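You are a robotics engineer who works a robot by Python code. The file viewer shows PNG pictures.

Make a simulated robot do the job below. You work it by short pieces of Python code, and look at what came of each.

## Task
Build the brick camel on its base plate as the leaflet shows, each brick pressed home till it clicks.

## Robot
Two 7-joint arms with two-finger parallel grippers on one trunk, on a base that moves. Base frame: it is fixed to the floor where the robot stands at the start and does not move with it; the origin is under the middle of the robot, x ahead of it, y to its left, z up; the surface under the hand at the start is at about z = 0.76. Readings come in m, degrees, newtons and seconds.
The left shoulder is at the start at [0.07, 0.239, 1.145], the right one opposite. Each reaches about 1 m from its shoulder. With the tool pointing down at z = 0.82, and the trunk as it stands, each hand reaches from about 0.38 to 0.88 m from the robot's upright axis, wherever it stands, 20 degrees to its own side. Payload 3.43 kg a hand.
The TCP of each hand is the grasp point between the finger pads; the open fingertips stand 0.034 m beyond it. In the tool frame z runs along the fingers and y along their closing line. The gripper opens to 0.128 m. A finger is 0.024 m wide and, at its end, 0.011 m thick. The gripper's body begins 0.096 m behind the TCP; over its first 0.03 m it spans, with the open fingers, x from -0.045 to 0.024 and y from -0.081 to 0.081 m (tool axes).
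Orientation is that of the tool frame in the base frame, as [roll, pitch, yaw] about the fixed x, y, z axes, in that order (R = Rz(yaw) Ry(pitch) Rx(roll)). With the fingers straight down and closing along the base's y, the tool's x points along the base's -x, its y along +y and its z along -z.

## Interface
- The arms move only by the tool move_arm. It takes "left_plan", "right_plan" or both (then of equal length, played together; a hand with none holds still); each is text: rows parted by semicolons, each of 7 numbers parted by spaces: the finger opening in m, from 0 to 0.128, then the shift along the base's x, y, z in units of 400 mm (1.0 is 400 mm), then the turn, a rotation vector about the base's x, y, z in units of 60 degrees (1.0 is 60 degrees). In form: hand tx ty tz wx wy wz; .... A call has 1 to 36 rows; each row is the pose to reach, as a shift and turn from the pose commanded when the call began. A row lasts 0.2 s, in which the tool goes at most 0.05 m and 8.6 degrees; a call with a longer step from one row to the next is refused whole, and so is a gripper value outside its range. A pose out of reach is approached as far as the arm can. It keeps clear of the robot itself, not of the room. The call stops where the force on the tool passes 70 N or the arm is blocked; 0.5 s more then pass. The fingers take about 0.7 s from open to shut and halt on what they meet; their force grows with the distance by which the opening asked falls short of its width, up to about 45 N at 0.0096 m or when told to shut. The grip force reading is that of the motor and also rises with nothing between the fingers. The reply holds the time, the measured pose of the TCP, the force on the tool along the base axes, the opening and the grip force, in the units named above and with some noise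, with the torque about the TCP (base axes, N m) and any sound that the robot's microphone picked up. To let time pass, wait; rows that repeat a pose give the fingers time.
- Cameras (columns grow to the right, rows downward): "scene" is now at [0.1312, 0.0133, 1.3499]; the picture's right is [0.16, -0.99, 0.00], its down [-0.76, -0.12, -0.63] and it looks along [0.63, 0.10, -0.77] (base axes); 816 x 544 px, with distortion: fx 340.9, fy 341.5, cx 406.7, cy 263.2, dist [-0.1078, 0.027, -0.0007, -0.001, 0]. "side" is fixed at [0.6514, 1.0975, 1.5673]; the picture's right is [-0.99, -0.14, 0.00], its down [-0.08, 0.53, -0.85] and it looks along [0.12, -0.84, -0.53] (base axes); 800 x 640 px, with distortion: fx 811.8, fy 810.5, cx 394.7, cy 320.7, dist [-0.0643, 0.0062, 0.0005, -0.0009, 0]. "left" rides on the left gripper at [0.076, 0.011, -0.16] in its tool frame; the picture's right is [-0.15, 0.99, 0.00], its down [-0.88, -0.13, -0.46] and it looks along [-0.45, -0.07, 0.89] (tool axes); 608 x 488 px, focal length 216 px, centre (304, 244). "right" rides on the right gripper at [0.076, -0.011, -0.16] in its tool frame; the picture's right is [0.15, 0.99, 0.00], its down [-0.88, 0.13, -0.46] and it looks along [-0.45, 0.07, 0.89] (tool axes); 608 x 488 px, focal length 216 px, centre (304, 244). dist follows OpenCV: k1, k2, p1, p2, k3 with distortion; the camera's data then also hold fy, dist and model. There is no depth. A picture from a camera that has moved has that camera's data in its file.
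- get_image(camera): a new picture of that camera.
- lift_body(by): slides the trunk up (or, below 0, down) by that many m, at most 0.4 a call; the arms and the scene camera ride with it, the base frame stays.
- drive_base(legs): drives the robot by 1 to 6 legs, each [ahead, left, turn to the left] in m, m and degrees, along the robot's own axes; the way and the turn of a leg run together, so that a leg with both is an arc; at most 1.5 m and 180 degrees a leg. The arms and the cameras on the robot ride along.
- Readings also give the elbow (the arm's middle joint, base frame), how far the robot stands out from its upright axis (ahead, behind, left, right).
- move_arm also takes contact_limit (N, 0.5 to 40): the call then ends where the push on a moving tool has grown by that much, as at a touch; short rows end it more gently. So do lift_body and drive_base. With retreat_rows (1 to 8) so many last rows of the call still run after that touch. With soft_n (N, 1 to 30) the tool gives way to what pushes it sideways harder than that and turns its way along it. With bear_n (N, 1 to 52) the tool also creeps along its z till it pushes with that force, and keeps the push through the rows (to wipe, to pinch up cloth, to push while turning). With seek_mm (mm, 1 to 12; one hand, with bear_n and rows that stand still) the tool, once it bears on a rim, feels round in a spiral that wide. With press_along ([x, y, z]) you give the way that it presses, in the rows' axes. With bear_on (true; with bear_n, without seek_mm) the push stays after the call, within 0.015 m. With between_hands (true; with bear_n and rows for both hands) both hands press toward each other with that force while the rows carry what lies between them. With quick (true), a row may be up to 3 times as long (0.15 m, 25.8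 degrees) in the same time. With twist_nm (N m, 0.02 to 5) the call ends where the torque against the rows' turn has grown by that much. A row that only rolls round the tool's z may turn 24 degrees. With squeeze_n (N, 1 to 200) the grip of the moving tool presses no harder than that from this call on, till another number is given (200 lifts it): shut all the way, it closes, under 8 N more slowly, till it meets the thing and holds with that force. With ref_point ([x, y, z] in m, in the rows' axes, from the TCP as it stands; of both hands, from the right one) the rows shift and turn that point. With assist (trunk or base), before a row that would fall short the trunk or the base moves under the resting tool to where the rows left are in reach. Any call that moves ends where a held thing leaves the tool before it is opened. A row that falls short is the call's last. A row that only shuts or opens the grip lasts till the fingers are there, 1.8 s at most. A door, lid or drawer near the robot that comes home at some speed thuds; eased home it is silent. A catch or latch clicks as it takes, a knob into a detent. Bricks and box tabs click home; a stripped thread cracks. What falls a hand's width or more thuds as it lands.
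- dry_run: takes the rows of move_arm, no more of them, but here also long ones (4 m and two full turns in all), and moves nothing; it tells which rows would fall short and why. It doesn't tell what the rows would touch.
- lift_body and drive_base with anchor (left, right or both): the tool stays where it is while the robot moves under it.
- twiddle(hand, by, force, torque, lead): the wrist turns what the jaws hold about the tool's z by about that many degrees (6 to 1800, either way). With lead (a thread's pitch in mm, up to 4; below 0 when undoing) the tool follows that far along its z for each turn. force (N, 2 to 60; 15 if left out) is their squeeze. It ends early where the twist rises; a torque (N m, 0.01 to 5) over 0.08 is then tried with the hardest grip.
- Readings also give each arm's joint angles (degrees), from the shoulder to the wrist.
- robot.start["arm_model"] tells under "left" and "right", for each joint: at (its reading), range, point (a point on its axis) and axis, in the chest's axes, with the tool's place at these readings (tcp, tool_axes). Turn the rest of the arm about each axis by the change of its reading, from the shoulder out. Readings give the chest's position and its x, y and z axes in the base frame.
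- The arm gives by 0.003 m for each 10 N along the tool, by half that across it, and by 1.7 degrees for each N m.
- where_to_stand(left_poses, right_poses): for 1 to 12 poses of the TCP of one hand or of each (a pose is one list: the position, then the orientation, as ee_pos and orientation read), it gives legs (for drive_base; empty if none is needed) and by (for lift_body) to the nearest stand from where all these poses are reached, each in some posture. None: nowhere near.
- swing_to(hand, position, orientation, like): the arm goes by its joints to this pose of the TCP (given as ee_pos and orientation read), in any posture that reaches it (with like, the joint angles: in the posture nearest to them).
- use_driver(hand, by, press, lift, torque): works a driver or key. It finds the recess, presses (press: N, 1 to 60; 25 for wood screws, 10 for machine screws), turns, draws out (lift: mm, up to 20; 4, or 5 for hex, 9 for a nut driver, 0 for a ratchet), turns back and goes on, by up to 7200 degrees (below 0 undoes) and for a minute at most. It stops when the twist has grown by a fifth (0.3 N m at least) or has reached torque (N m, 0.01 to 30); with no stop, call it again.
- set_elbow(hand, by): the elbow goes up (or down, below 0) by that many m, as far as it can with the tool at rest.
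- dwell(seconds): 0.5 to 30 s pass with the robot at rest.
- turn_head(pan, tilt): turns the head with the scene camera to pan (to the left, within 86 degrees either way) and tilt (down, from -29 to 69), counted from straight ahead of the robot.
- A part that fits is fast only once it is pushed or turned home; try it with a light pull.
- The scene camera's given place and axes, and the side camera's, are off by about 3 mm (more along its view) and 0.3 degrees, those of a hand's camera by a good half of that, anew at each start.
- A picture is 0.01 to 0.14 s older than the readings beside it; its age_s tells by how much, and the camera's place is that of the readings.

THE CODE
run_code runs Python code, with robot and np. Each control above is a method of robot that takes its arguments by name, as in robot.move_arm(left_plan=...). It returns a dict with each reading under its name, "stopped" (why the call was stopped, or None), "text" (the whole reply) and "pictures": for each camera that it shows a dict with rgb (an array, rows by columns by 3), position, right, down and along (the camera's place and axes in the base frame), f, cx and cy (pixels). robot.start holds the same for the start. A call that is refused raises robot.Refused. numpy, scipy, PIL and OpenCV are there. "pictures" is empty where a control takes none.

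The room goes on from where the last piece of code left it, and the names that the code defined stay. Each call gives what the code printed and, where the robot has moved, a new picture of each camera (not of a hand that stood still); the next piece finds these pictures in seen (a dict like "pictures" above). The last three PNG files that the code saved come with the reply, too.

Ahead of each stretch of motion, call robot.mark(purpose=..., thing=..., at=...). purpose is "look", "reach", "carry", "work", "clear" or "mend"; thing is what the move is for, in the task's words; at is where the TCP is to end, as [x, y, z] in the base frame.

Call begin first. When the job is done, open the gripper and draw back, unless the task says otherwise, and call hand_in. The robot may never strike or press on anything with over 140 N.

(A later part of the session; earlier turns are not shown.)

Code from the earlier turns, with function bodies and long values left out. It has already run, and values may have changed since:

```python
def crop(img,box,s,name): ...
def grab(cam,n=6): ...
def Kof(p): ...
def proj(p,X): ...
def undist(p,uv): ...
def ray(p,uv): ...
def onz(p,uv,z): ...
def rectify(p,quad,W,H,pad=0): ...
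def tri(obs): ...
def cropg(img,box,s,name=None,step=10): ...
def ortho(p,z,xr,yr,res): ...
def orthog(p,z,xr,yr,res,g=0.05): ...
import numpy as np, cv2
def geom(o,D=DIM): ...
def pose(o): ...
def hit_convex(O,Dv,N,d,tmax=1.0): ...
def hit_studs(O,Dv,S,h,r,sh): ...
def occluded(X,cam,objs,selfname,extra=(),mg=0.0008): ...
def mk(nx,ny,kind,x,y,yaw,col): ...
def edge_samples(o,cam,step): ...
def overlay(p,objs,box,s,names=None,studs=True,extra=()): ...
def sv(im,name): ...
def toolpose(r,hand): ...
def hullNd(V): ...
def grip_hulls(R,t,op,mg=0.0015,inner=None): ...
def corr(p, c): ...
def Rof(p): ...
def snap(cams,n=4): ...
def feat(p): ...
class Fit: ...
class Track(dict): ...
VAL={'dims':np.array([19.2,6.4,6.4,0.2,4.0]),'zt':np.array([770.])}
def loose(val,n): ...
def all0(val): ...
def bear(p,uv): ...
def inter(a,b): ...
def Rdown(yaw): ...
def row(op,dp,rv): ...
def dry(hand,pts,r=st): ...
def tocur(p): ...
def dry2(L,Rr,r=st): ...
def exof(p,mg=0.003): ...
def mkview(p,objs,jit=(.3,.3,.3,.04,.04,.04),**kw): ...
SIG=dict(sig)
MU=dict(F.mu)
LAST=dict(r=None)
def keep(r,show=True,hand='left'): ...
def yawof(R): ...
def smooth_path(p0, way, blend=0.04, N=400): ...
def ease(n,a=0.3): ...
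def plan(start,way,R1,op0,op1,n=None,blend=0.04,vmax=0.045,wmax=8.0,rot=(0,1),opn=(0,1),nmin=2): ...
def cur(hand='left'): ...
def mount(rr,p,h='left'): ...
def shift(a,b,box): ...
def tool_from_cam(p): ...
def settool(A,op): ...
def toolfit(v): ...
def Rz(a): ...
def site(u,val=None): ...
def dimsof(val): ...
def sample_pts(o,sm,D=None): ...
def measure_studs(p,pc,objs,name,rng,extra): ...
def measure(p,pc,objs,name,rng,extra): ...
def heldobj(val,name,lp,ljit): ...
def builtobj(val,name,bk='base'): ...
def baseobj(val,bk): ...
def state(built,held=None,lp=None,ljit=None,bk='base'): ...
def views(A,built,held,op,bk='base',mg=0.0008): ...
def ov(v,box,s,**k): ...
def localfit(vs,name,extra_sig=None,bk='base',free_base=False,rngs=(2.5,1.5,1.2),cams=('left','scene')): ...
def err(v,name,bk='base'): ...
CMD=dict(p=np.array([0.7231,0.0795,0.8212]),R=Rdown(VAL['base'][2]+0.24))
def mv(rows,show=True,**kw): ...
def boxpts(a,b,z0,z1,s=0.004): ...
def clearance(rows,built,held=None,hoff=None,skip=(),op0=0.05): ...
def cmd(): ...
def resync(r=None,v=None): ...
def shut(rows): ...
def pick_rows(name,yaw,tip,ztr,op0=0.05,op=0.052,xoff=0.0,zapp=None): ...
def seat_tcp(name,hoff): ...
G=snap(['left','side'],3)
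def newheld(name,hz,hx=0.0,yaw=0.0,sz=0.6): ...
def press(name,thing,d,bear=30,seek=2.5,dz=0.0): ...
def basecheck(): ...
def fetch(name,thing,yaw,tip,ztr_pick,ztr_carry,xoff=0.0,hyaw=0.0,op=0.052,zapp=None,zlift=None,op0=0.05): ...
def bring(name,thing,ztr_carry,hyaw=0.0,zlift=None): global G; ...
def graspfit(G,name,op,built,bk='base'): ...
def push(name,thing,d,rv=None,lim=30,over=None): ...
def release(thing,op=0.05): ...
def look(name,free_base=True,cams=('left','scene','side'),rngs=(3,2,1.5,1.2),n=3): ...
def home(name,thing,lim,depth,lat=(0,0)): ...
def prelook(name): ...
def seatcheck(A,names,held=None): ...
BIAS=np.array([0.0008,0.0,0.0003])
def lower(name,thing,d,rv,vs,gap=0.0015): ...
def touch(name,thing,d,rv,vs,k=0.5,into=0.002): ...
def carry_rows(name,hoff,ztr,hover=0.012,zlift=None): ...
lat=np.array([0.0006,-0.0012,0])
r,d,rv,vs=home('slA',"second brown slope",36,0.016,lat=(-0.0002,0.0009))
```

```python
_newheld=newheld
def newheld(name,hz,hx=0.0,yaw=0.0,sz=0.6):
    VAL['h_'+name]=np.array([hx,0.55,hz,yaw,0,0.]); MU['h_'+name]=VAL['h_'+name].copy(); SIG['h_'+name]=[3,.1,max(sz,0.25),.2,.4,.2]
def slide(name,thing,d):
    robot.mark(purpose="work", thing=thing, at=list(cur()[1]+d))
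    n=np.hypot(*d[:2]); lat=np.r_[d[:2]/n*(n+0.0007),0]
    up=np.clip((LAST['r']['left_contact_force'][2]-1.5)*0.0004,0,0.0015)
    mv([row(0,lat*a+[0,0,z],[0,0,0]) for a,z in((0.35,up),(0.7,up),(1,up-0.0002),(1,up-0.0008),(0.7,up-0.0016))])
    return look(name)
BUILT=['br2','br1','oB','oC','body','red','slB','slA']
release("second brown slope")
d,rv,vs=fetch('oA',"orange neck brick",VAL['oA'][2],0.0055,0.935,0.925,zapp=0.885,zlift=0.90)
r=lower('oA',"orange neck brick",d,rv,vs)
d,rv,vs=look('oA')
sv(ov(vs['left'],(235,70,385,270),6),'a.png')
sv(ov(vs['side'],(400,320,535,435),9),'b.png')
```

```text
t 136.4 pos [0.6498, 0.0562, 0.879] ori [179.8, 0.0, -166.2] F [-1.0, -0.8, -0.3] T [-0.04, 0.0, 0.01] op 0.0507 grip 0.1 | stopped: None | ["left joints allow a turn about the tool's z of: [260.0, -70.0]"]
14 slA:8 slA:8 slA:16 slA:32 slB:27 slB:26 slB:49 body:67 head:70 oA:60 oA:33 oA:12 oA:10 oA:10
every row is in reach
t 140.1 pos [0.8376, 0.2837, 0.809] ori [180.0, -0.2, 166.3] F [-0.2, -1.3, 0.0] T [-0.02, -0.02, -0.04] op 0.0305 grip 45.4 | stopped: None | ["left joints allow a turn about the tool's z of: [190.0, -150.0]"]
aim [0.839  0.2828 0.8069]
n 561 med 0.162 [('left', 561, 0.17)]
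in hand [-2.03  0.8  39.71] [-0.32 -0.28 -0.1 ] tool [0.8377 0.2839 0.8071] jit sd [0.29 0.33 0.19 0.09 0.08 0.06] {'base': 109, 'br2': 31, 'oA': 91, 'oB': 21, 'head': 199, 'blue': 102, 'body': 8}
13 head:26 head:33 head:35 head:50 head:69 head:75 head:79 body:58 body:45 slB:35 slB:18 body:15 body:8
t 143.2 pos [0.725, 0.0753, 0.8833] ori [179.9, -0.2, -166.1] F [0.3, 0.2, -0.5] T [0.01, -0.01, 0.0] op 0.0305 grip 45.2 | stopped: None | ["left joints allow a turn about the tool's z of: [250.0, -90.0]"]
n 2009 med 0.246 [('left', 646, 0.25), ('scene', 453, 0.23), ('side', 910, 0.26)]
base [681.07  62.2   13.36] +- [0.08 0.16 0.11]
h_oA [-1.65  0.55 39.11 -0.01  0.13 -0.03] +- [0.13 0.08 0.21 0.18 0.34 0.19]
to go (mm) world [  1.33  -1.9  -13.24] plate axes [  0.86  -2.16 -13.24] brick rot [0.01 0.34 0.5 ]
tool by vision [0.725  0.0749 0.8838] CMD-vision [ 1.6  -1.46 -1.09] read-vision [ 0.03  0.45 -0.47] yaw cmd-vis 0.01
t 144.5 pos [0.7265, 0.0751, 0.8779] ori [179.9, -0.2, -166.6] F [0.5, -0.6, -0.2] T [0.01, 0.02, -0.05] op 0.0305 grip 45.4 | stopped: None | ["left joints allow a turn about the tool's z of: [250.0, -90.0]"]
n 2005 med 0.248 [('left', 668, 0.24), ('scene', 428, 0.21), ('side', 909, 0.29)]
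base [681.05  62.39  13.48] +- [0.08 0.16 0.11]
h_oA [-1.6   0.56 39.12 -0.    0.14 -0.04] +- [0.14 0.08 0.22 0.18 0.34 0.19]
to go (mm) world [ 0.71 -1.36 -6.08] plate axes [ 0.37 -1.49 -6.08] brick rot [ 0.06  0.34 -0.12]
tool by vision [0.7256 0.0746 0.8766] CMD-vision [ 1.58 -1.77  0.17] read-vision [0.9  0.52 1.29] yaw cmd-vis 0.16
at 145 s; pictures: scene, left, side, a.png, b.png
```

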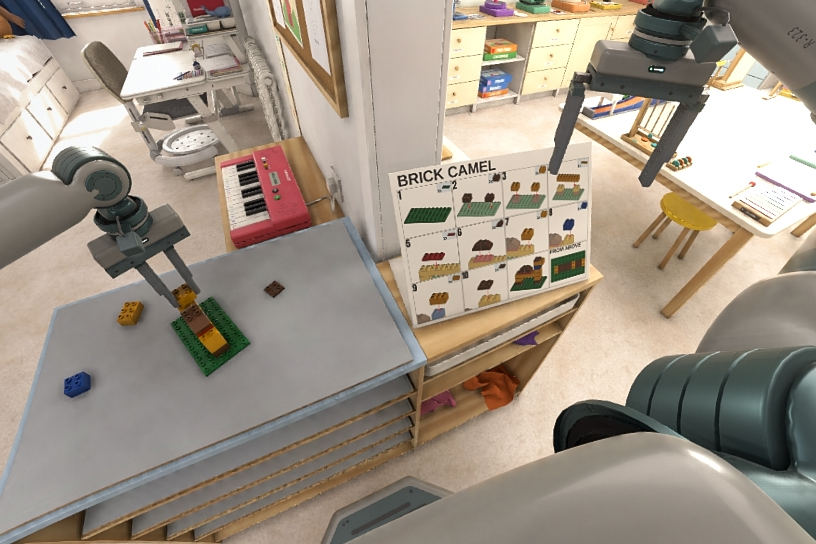

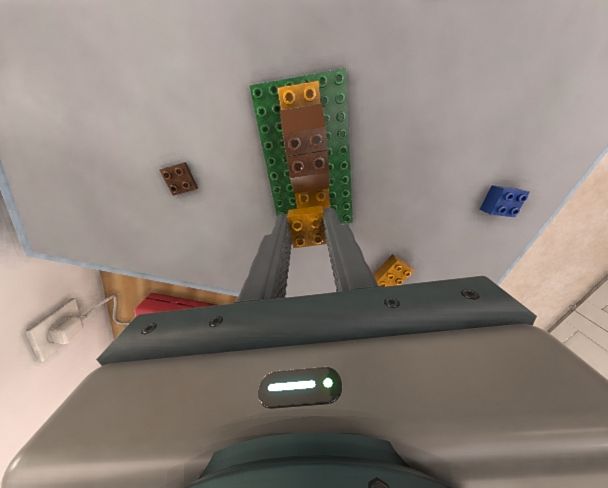

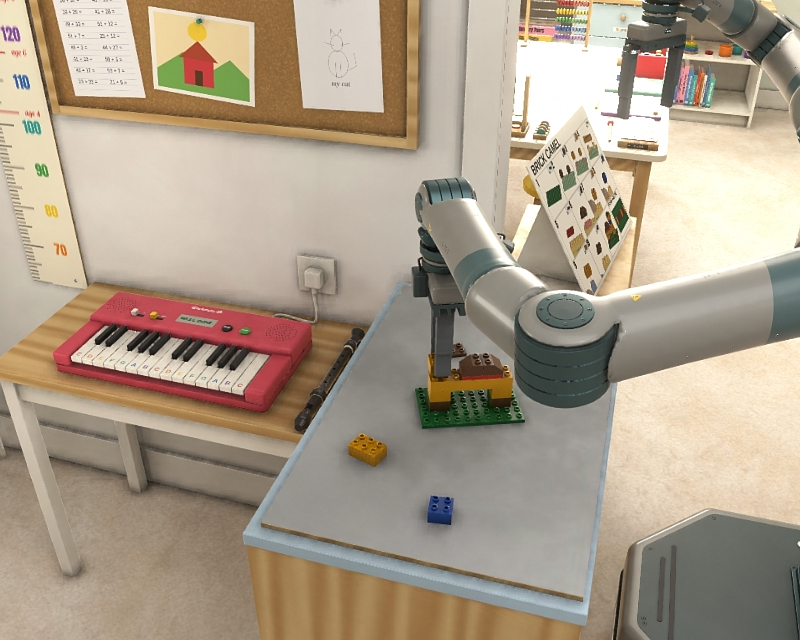

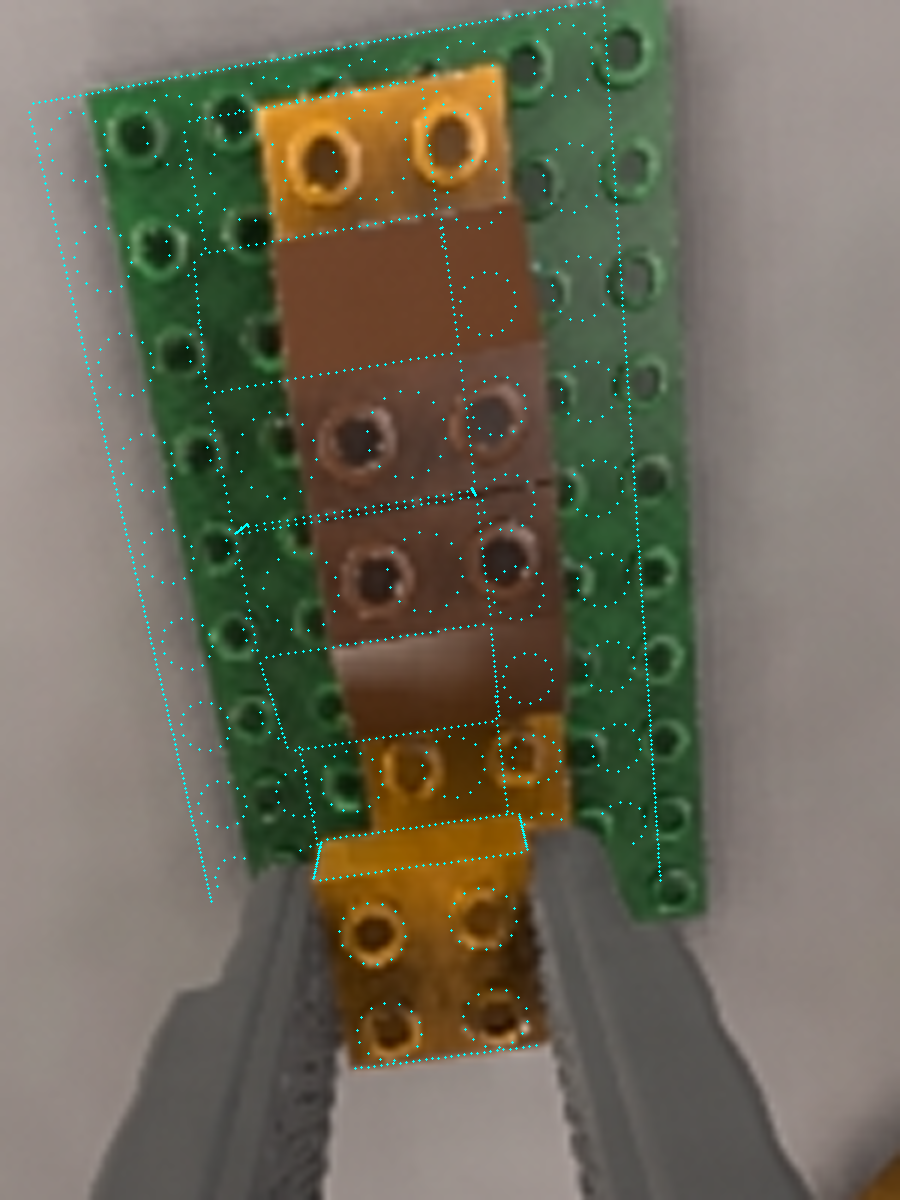

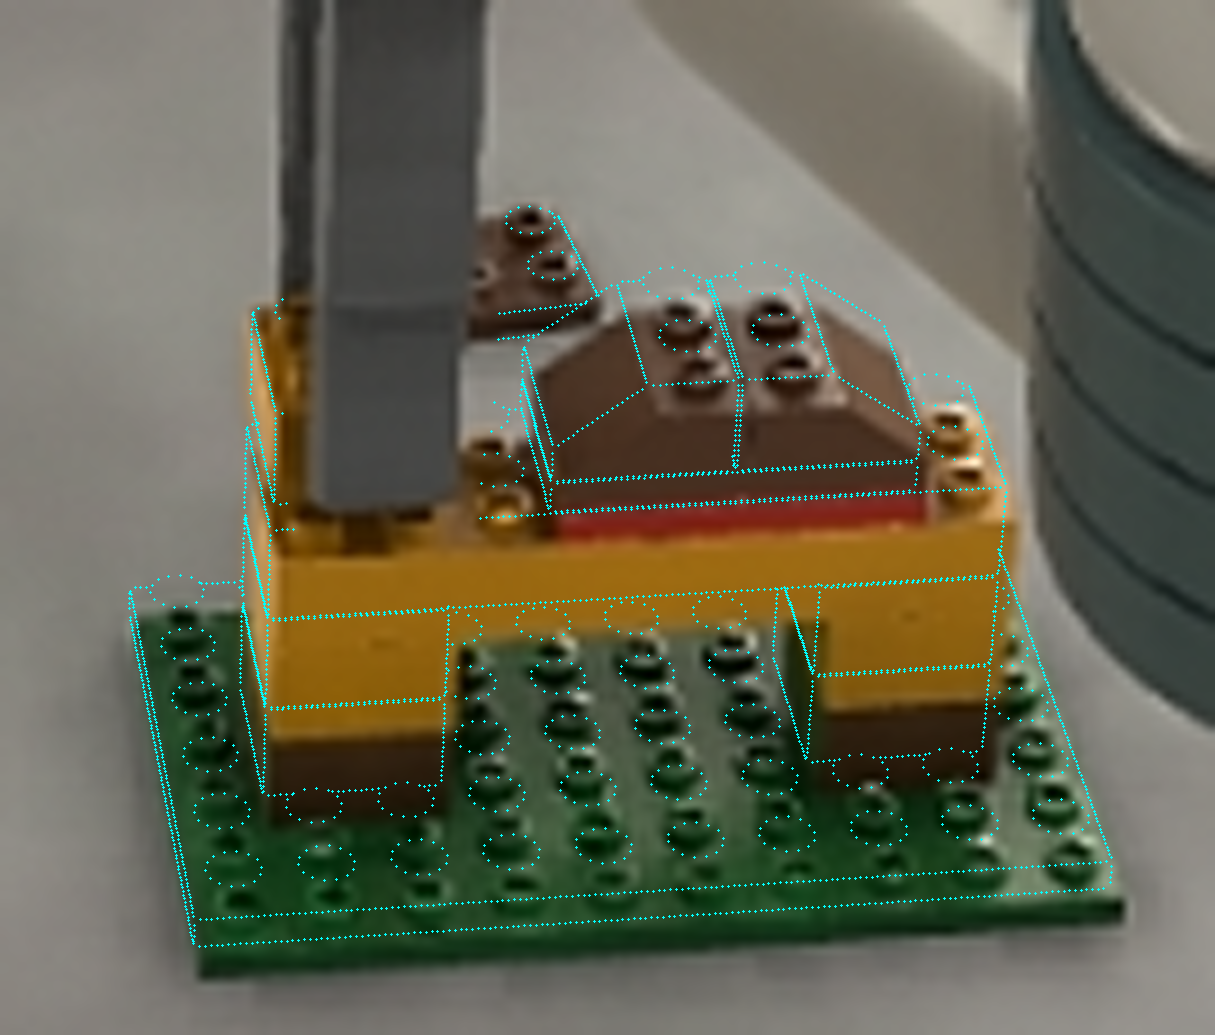

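```python
VAL['base']=np.array([679.0,71.8,13.6])
d,rv,vs=look('oA',rngs=(4,3,2,1.5,1.2))
sv(ov(vs['left'],(235,60,385,270),6),'a.png')
crop(vs['side']['p']['rgb'],(400,320,535,435),9,'b.png')
crop(G['side']['rgb'],(400,320,535,435),9,'c.png')
```

```text
n 3063 med 0.213 [('left', 1124, 0.19), ('scene', 739, 0.3), ('side', 1200, 0.19)]
base [678.84  71.64  13.38] +- [0.07 0.1  0.05]
h_oA [-1.61  0.55 39.12 -0.01  0.12 -0.04] +- [0.14 0.08 0.22 0.18 0.34 0.19]
to go (mm) world [-1.57  8.03 -5.92] plate axes [ 0.33  8.17 -5.92] brick rot [0.13 0.33 0.  ]
tool by vision [0.7257 0.0743 0.8765] CMD-vision [ 1.48 -1.51  0.33] read-vision [0.8  0.78 1.44] yaw cmd-vis 0.14
at 145 s; pictures: a.png, b.png, c.png
```

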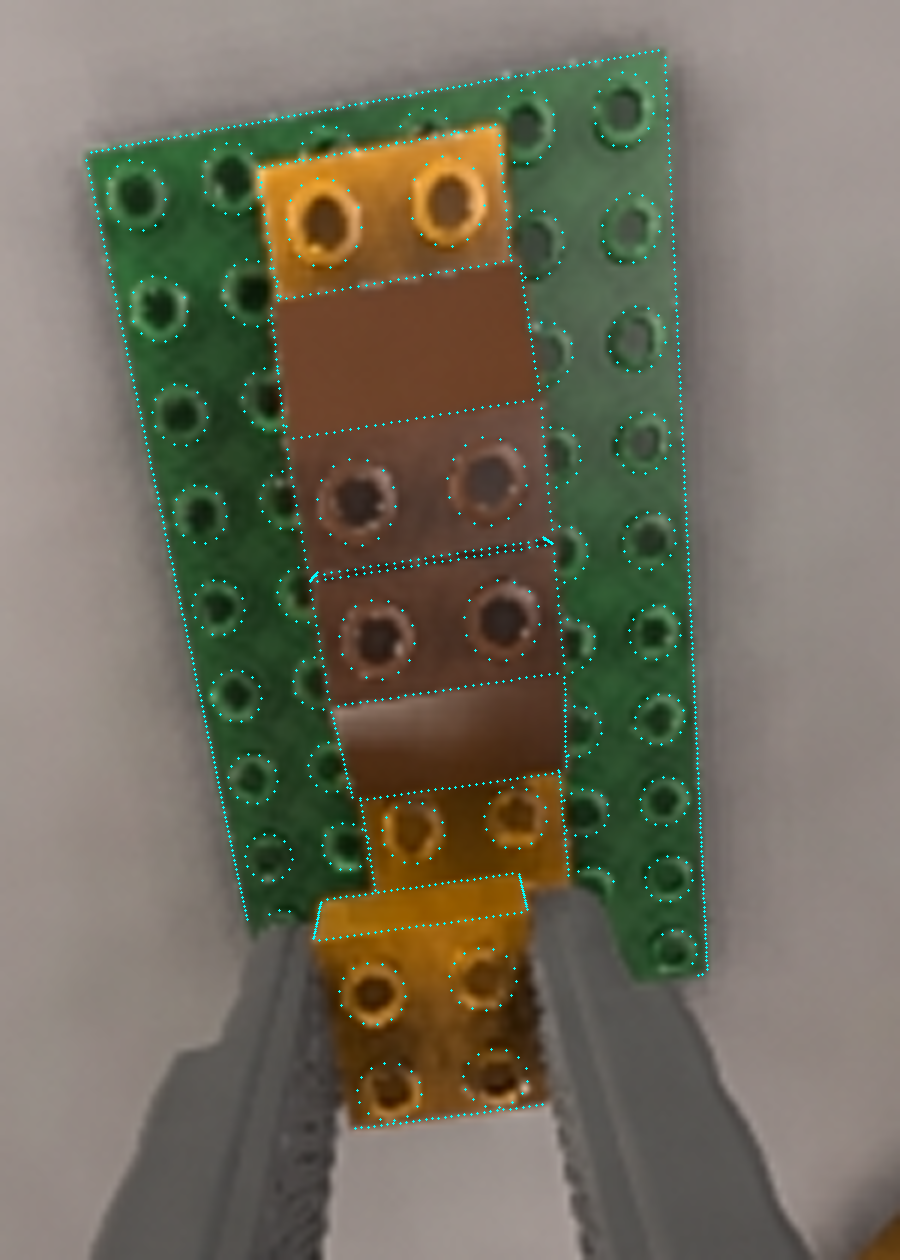

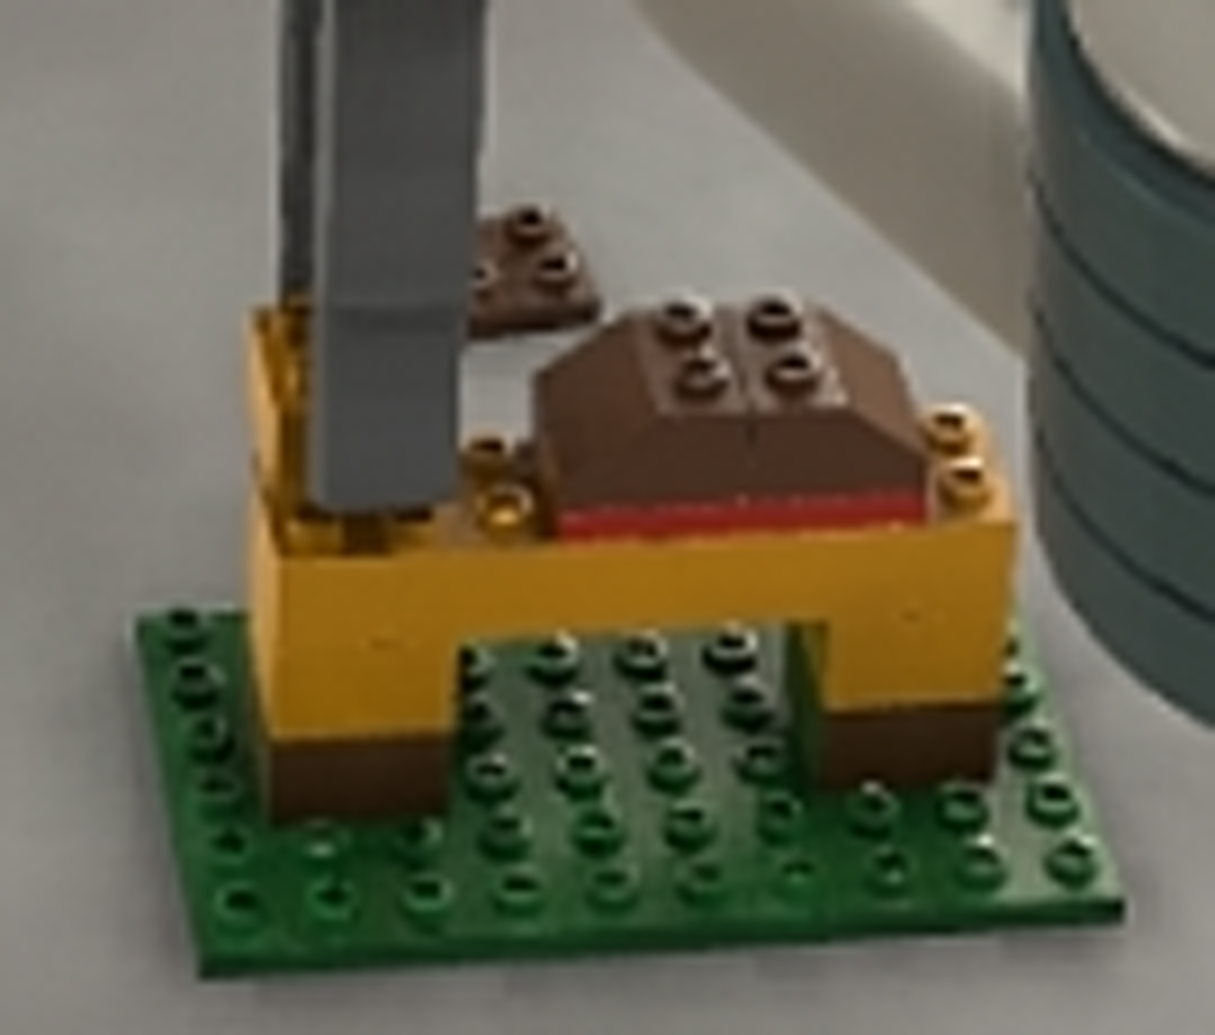

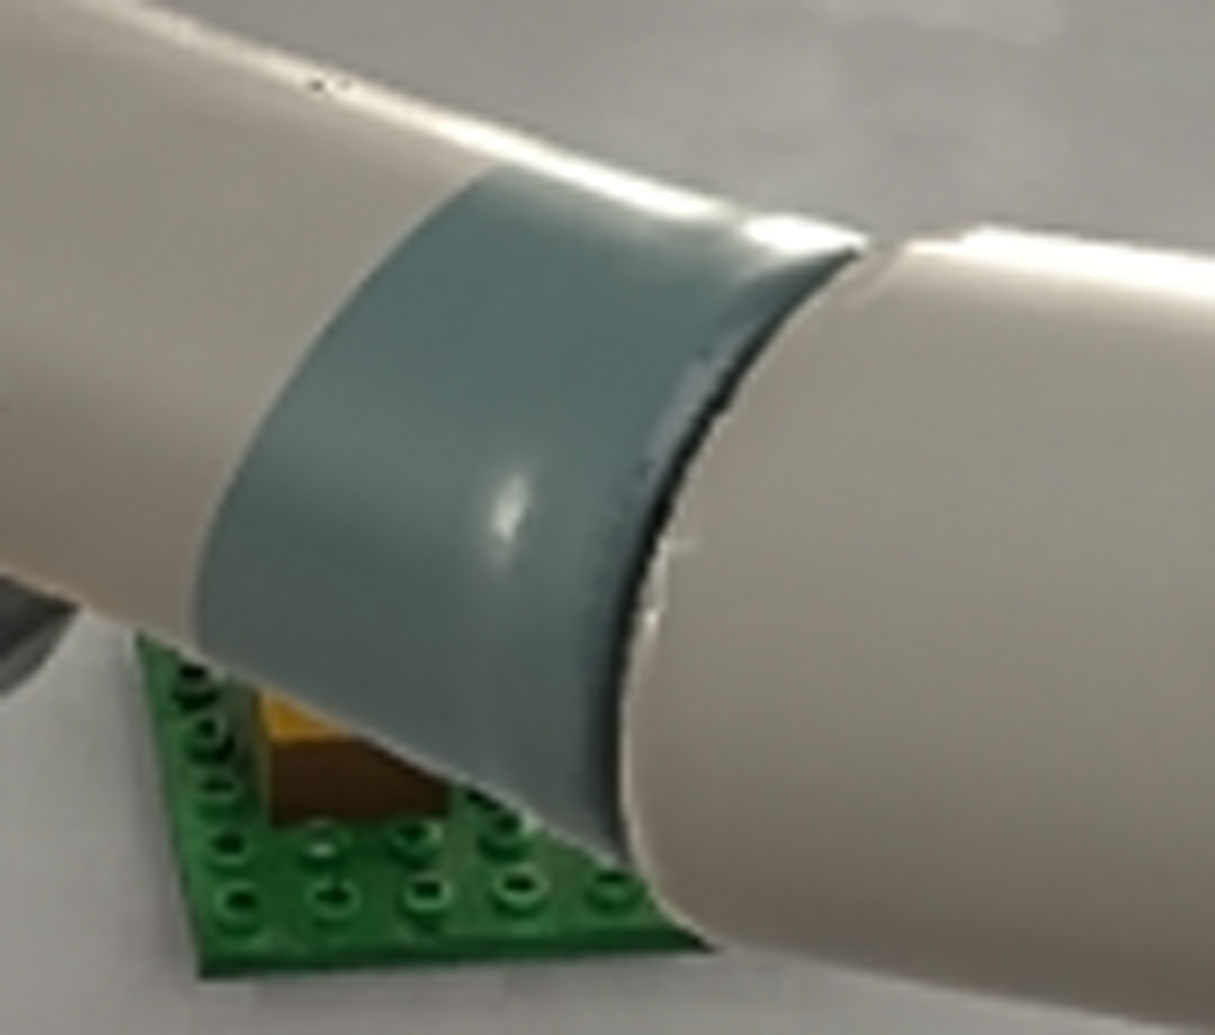

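```python
lag=CMD['p']-toolfit(vs['left'])[1]-BIAS
dd=np.r_[(d-0.7*lag)[:2],0.0]
robot.mark(purpose="carry", thing="orange neck brick", at=list(CMD['p']+dd))
r=mv([row(0,dd*a+[0,0,z],[0,0,0]) for a,z in((.3,.001),(.65,.001),(.88,.0007),(.97,.0003),(1,0.0001),(1,0))])
d,rv,vs=look('oA')
if np.hypot(*d[:2])<0.0016:
    d,rv,vs=touch('oA',"orange neck brick",d,rv,vs)
```

```text
t 145.9 pos [0.7241, 0.0827, 0.8761] ori [180.0, -0.2, -166.6] F [-0.3, -1.0, -0.6] T [-0.03, -0.01, 0.0] op 0.0305 grip 45.0 | stopped: None | ["left joints allow a turn about the tool's z of: [250.0, -90.0]"]
n 3004 med 0.207 [('left', 1084, 0.19), ('scene', 739, 0.32), ('side', 1181, 0.2)]
base [678.83  71.6   13.37] +- [0.07 0.1  0.05]
h_oA [-1.71  0.58 39.19 -0.01  0.01 -0.05] +- [0.15 0.09 0.22 0.19 0.35 0.19]
to go (mm) world [-0.04  0.5  -5.62] plate axes [ 0.07  0.49 -5.62] brick rot [0.09 0.22 0.02]
tool by vision [0.7241 0.0818 0.8762] CMD-vision [1.06 0.13 0.55] read-vision [ 0.03  0.94 -0.13] yaw cmd-vis 0.13
t 147.2 pos [0.7247, 0.0822, 0.8746] ori [180.0, -0.2, -166.6] F [0.6, 0.9, 1.6] T [0.03, 0.01, 0.02] op 0.0305 grip 44.7 | stopped: None | ["left joints allow a turn about the tool's z of: [250.0, -90.0]"]
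n 3027 med 0.21 [('left', 1090, 0.2), ('scene', 752, 0.3), ('side', 1185, 0.19)]
base [679.12  71.73  13.41] +- [0.07 0.1  0.05]
h_oA [-1.66  0.62 39.11 -0.04  0.04 -0.08] +- [0.15 0.08 0.22 0.18 0.35 0.19]
to go (mm) world [ 0.03 -0.03 -3.38] plate axes [ 0.02 -0.04 -3.38] brick rot [ 0.07  0.31 -0.04]
tool by vision [0.7244 0.0824 0.8739] CMD-vision [ 0.58 -0.11 -0.38] read-vision [ 0.32 -0.23  0.69] yaw cmd-vis 0.12
at 147 s; pictures: scene, left, side
```

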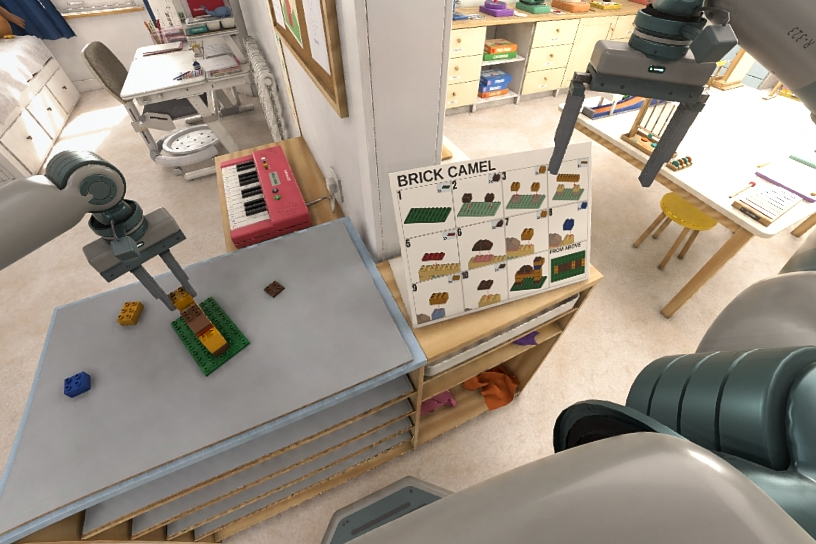

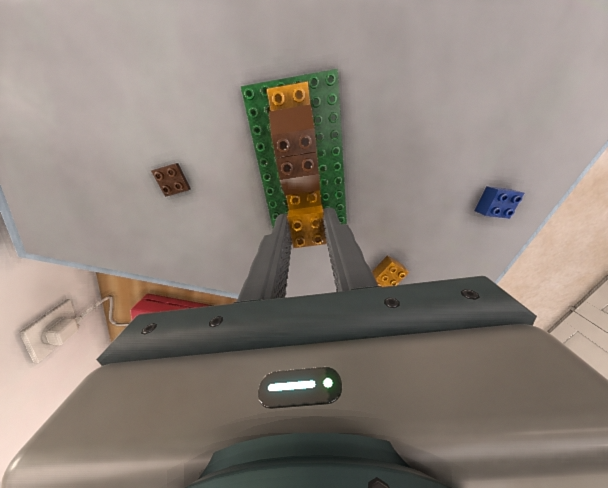

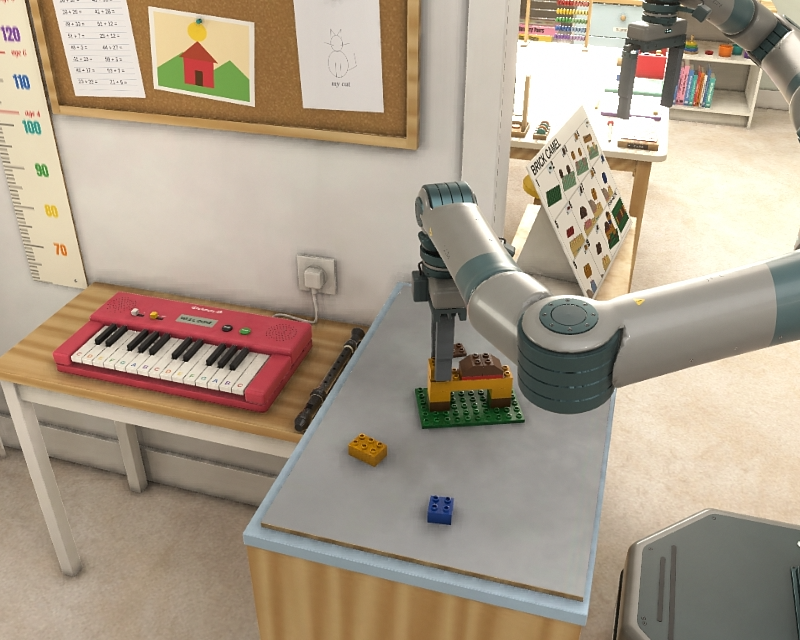

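```python
r,d,rv,vs=home('oA',"orange neck brick",36,0.018,lat=(0.0,0.0001))
crop(vs['side']['p']['rgb'],(400,320,535,435),9,'b.png'); sv(ov(vs['scene'],(155,275,260,385),10),'a.png')
```

```text
t 149.3 pos [0.7249, 0.0827, 0.8711] ori [179.9, 0.0, -166.6] F [-1.8, 5.6, 29.6] T [0.08, 0.16, 0.02] op 0.0305 grip 44.9 | stopped: None | ["left joints allow a turn about the tool's z of: [250.0, -90.0]", 'heard: click']
n 3005 med 0.204 [('left', 1106, 0.19), ('scene', 723, 0.28), ('side', 1176, 0.18)]
base [679.13  71.59  13.4 ] +- [0.07 0.1  0.05]
h_oA [-1.65  0.63 39.15 -0.04  0.02 -0.08] +- [0.16 0.08 0.22 0.19 0.36 0.19]
to go (mm) world [0.03 0.09 0.14] plate axes [0.05 0.09 0.14] brick rot [ 0.07  0.02 -0.02]
tool by vision [0.7242 0.0821 0.8704] CMD-vision [  0.74   0.3  -14.89] read-vision [0.68 0.58 0.68] yaw cmd-vis 0.08
at 149 s; pictures: scene, left, side, b.png, a.png
```

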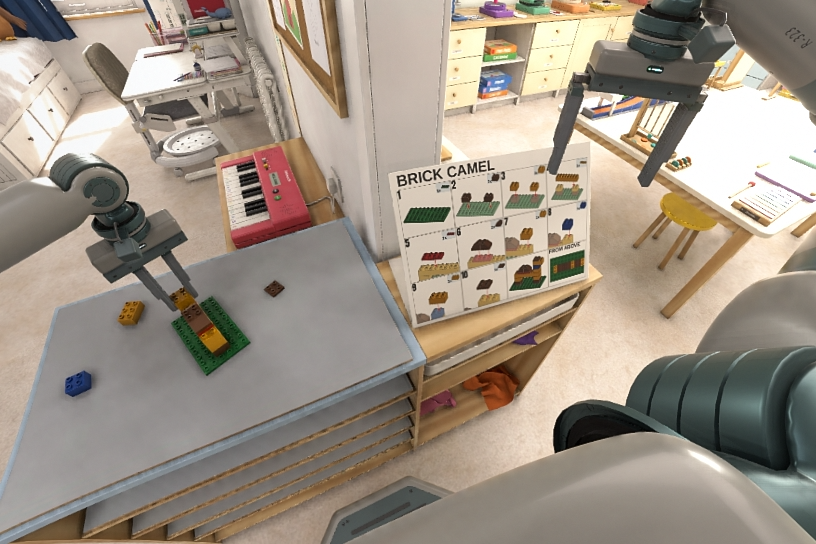

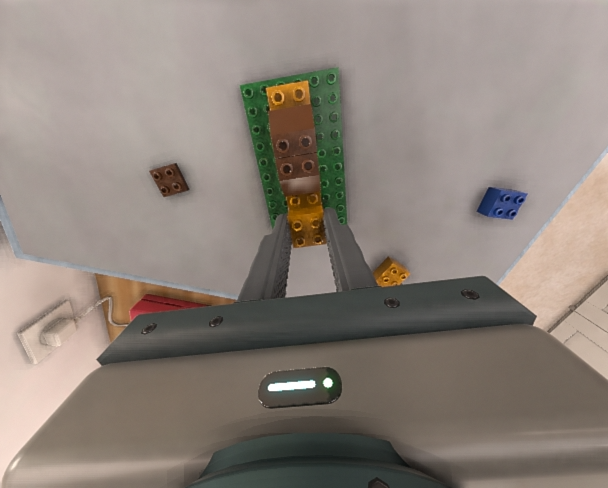

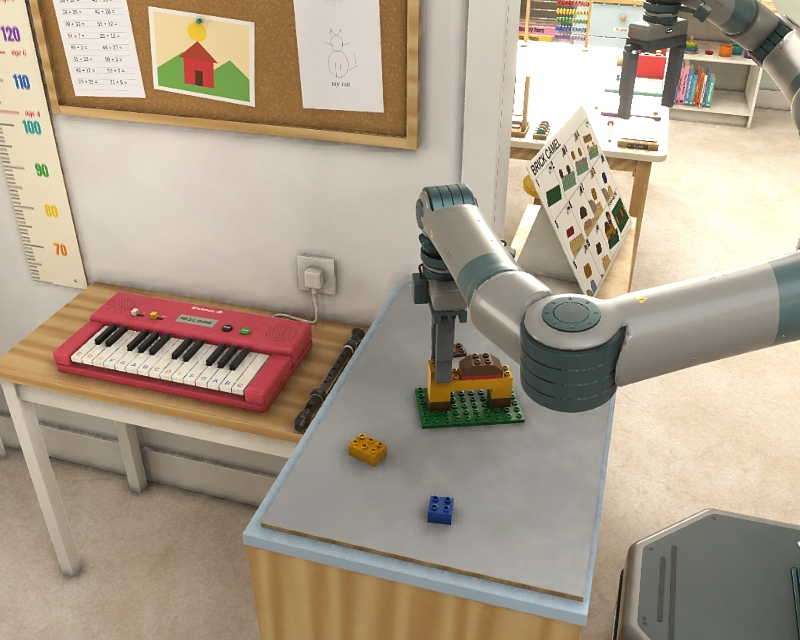

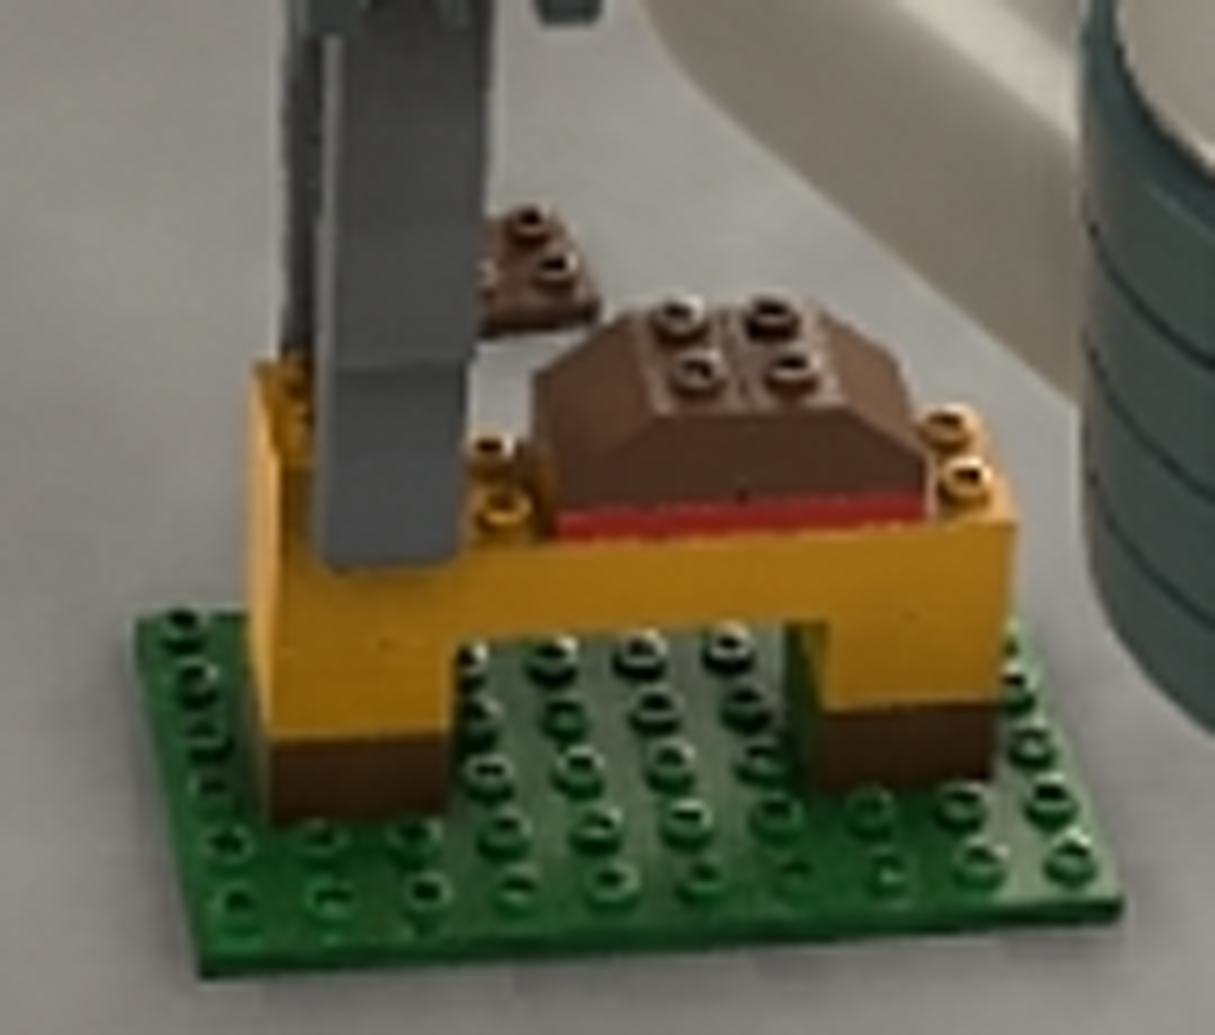

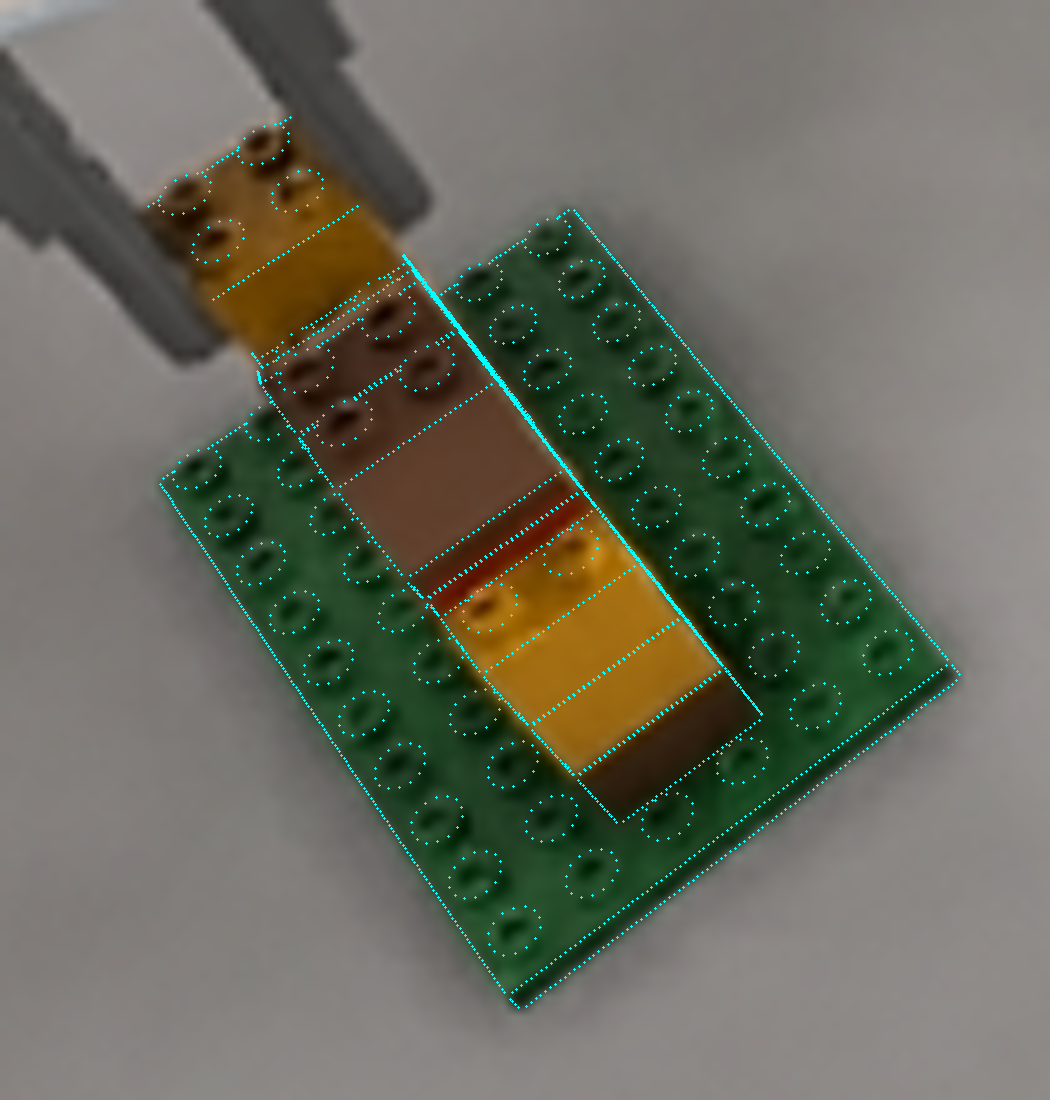

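```python
def release(thing,vs,op=0.052):
    tt=toolfit(vs['left'])[1]
    up=max(0,tt[2]-CMD['p'][2]-0.0008)
    robot.mark(purpose="clear", thing=thing, at=list(cur()[1]))
    if up>0.002: r=mv([row(0,[0,0,up*0.6],[0,0,0]),row(0,[0,0,up*0.9],[0,0,0]),row(0,[0,0,up],[0,0,0]),row(op,[0,0,up],[0,0,0])])
    else: r=mv([row(op,[0,0,0],[0,0,0])])
    A=snap(['left','side'],3); v=views(A,BUILT,None,r['left_opening']); v['side']['use']=['base']+BUILT
    b0=VAL['base'].copy()
    F=localfit(list(v.values()),None,free_base=True,rngs=(6,4,3,2,1.2)); print('base moved',(VAL['base']-b0).round(2))
    return v
BUILT=['br2','br1','oB','oC','body','red','slB','slA','oA']
v=release("orange neck brick",vs)
sv(ov(v['left'],(225,55,395,280),5),'a.png')
```

```text
t 150.5 pos [0.7225, 0.0812, 0.87] ori [179.8, 0.0, -166.6] F [0.0, -0.1, 1.0] T [-0.01, 0.01, -0.01] op 0.0526 grip 0.0 | stopped: None | ["left joints allow a turn about the tool's z of: [250.0, -90.0]"]
n 2089 med 0.196 [('left', 1166, 0.2), ('side', 923, 0.2)]
base moved [-2.7   8.71  0.22]
at 150 s; pictures: scene, left, side, a.png
```

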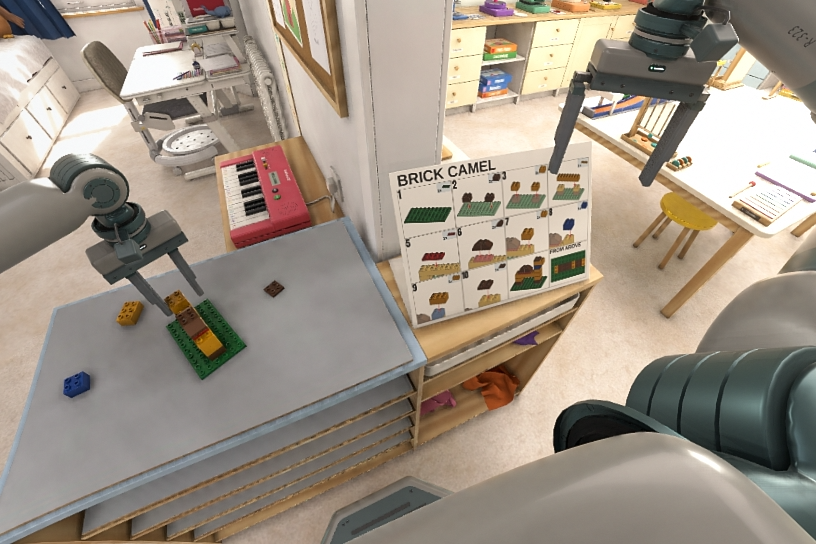

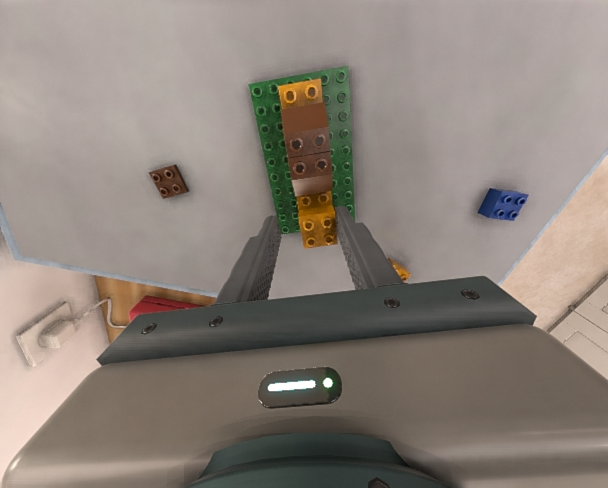

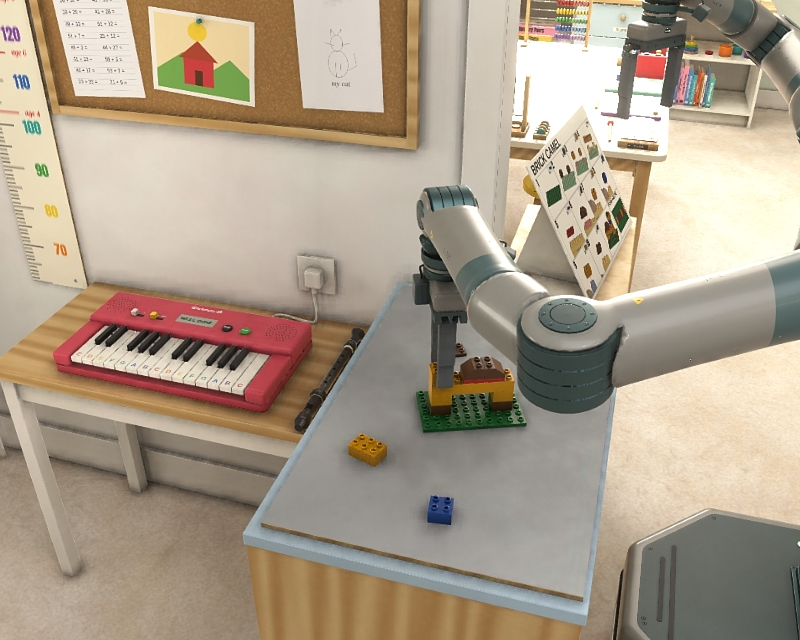

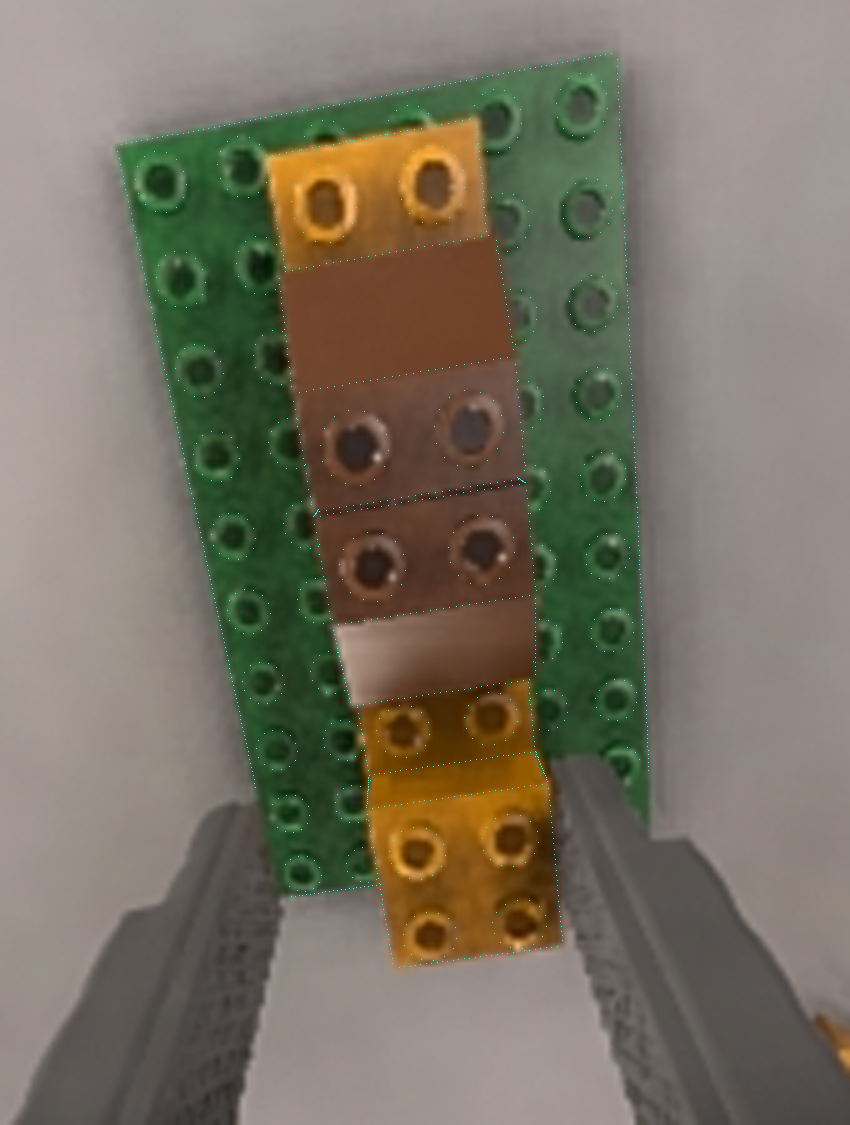

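```python
def basefit(A,op,held=None):
    v=views(A,BUILT,None,op); v['side']['use']=['base']+BUILT
    if 'scene' in v: v['scene']['w']=0.4
    b0=VAL['base'].copy()
    F=localfit(list(v.values()),None,free_base=True,rngs=(6,4,3,2,1.2)); print('base moved',(VAL['base']-b0).round(2),VAL['base'].round(1))
    return v
_look=look
def look(name,**k):
    d,rv,vs=_look(name,**k)
    assert np.median(np.abs(vs['left']['r']))<0.235 and len(vs['left']['r'])>700,'poor fit'
    return d,rv,vs
rows,g=pick_rows('blue',VAL['blue'][2],0.0055,0.935,op0=0.052,zapp=0.89)
print(len(rows),clearance(rows,BUILT,op0=0.052)); dr=robot.dry_run(left_plan=';'.join(rows))['text']; print(dr); assert dr.startswith('every')
robot.mark(purpose="reach", thing="blue brick", at=list(g))
r=mv(shut(rows)); print(g)
assert 0.027<r['left_opening']<0.034 and not r['stopped']
v=basefit(snap(['left','scene','side'],3),r['left_opening'])
sv(ov(v['scene'],(150,270,260,390),8),'a.png')
```

```text
12 oA:1 oA:1 oA:16 oA:38 oA:34 oA:41 oA:74 blue:69 blue:40 blue:14 blue:10 blue:10
every row is in reach
t 154.6 pos [0.6984, 0.3122, 0.8082] ori [179.9, -0.2, 178.5] F [0.1, -0.2, -0.3] T [-0.01, 0.02, -0.04] op 0.0305 grip 45.0 | stopped: None | ["left joints allow a turn about the tool's z of: [220.0, -120.0]"]
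[0.70081571 0.31267057 0.806909  ]
n 1944 med 0.264 [('left', 1054, 0.23), ('scene', 755, 0.31), ('side', 135, 0.34)]
base moved [ 0.46 -0.02  0.04] [676.9  80.3  13.7]
at 155 s; pictures: scene, left, side, a.png
```

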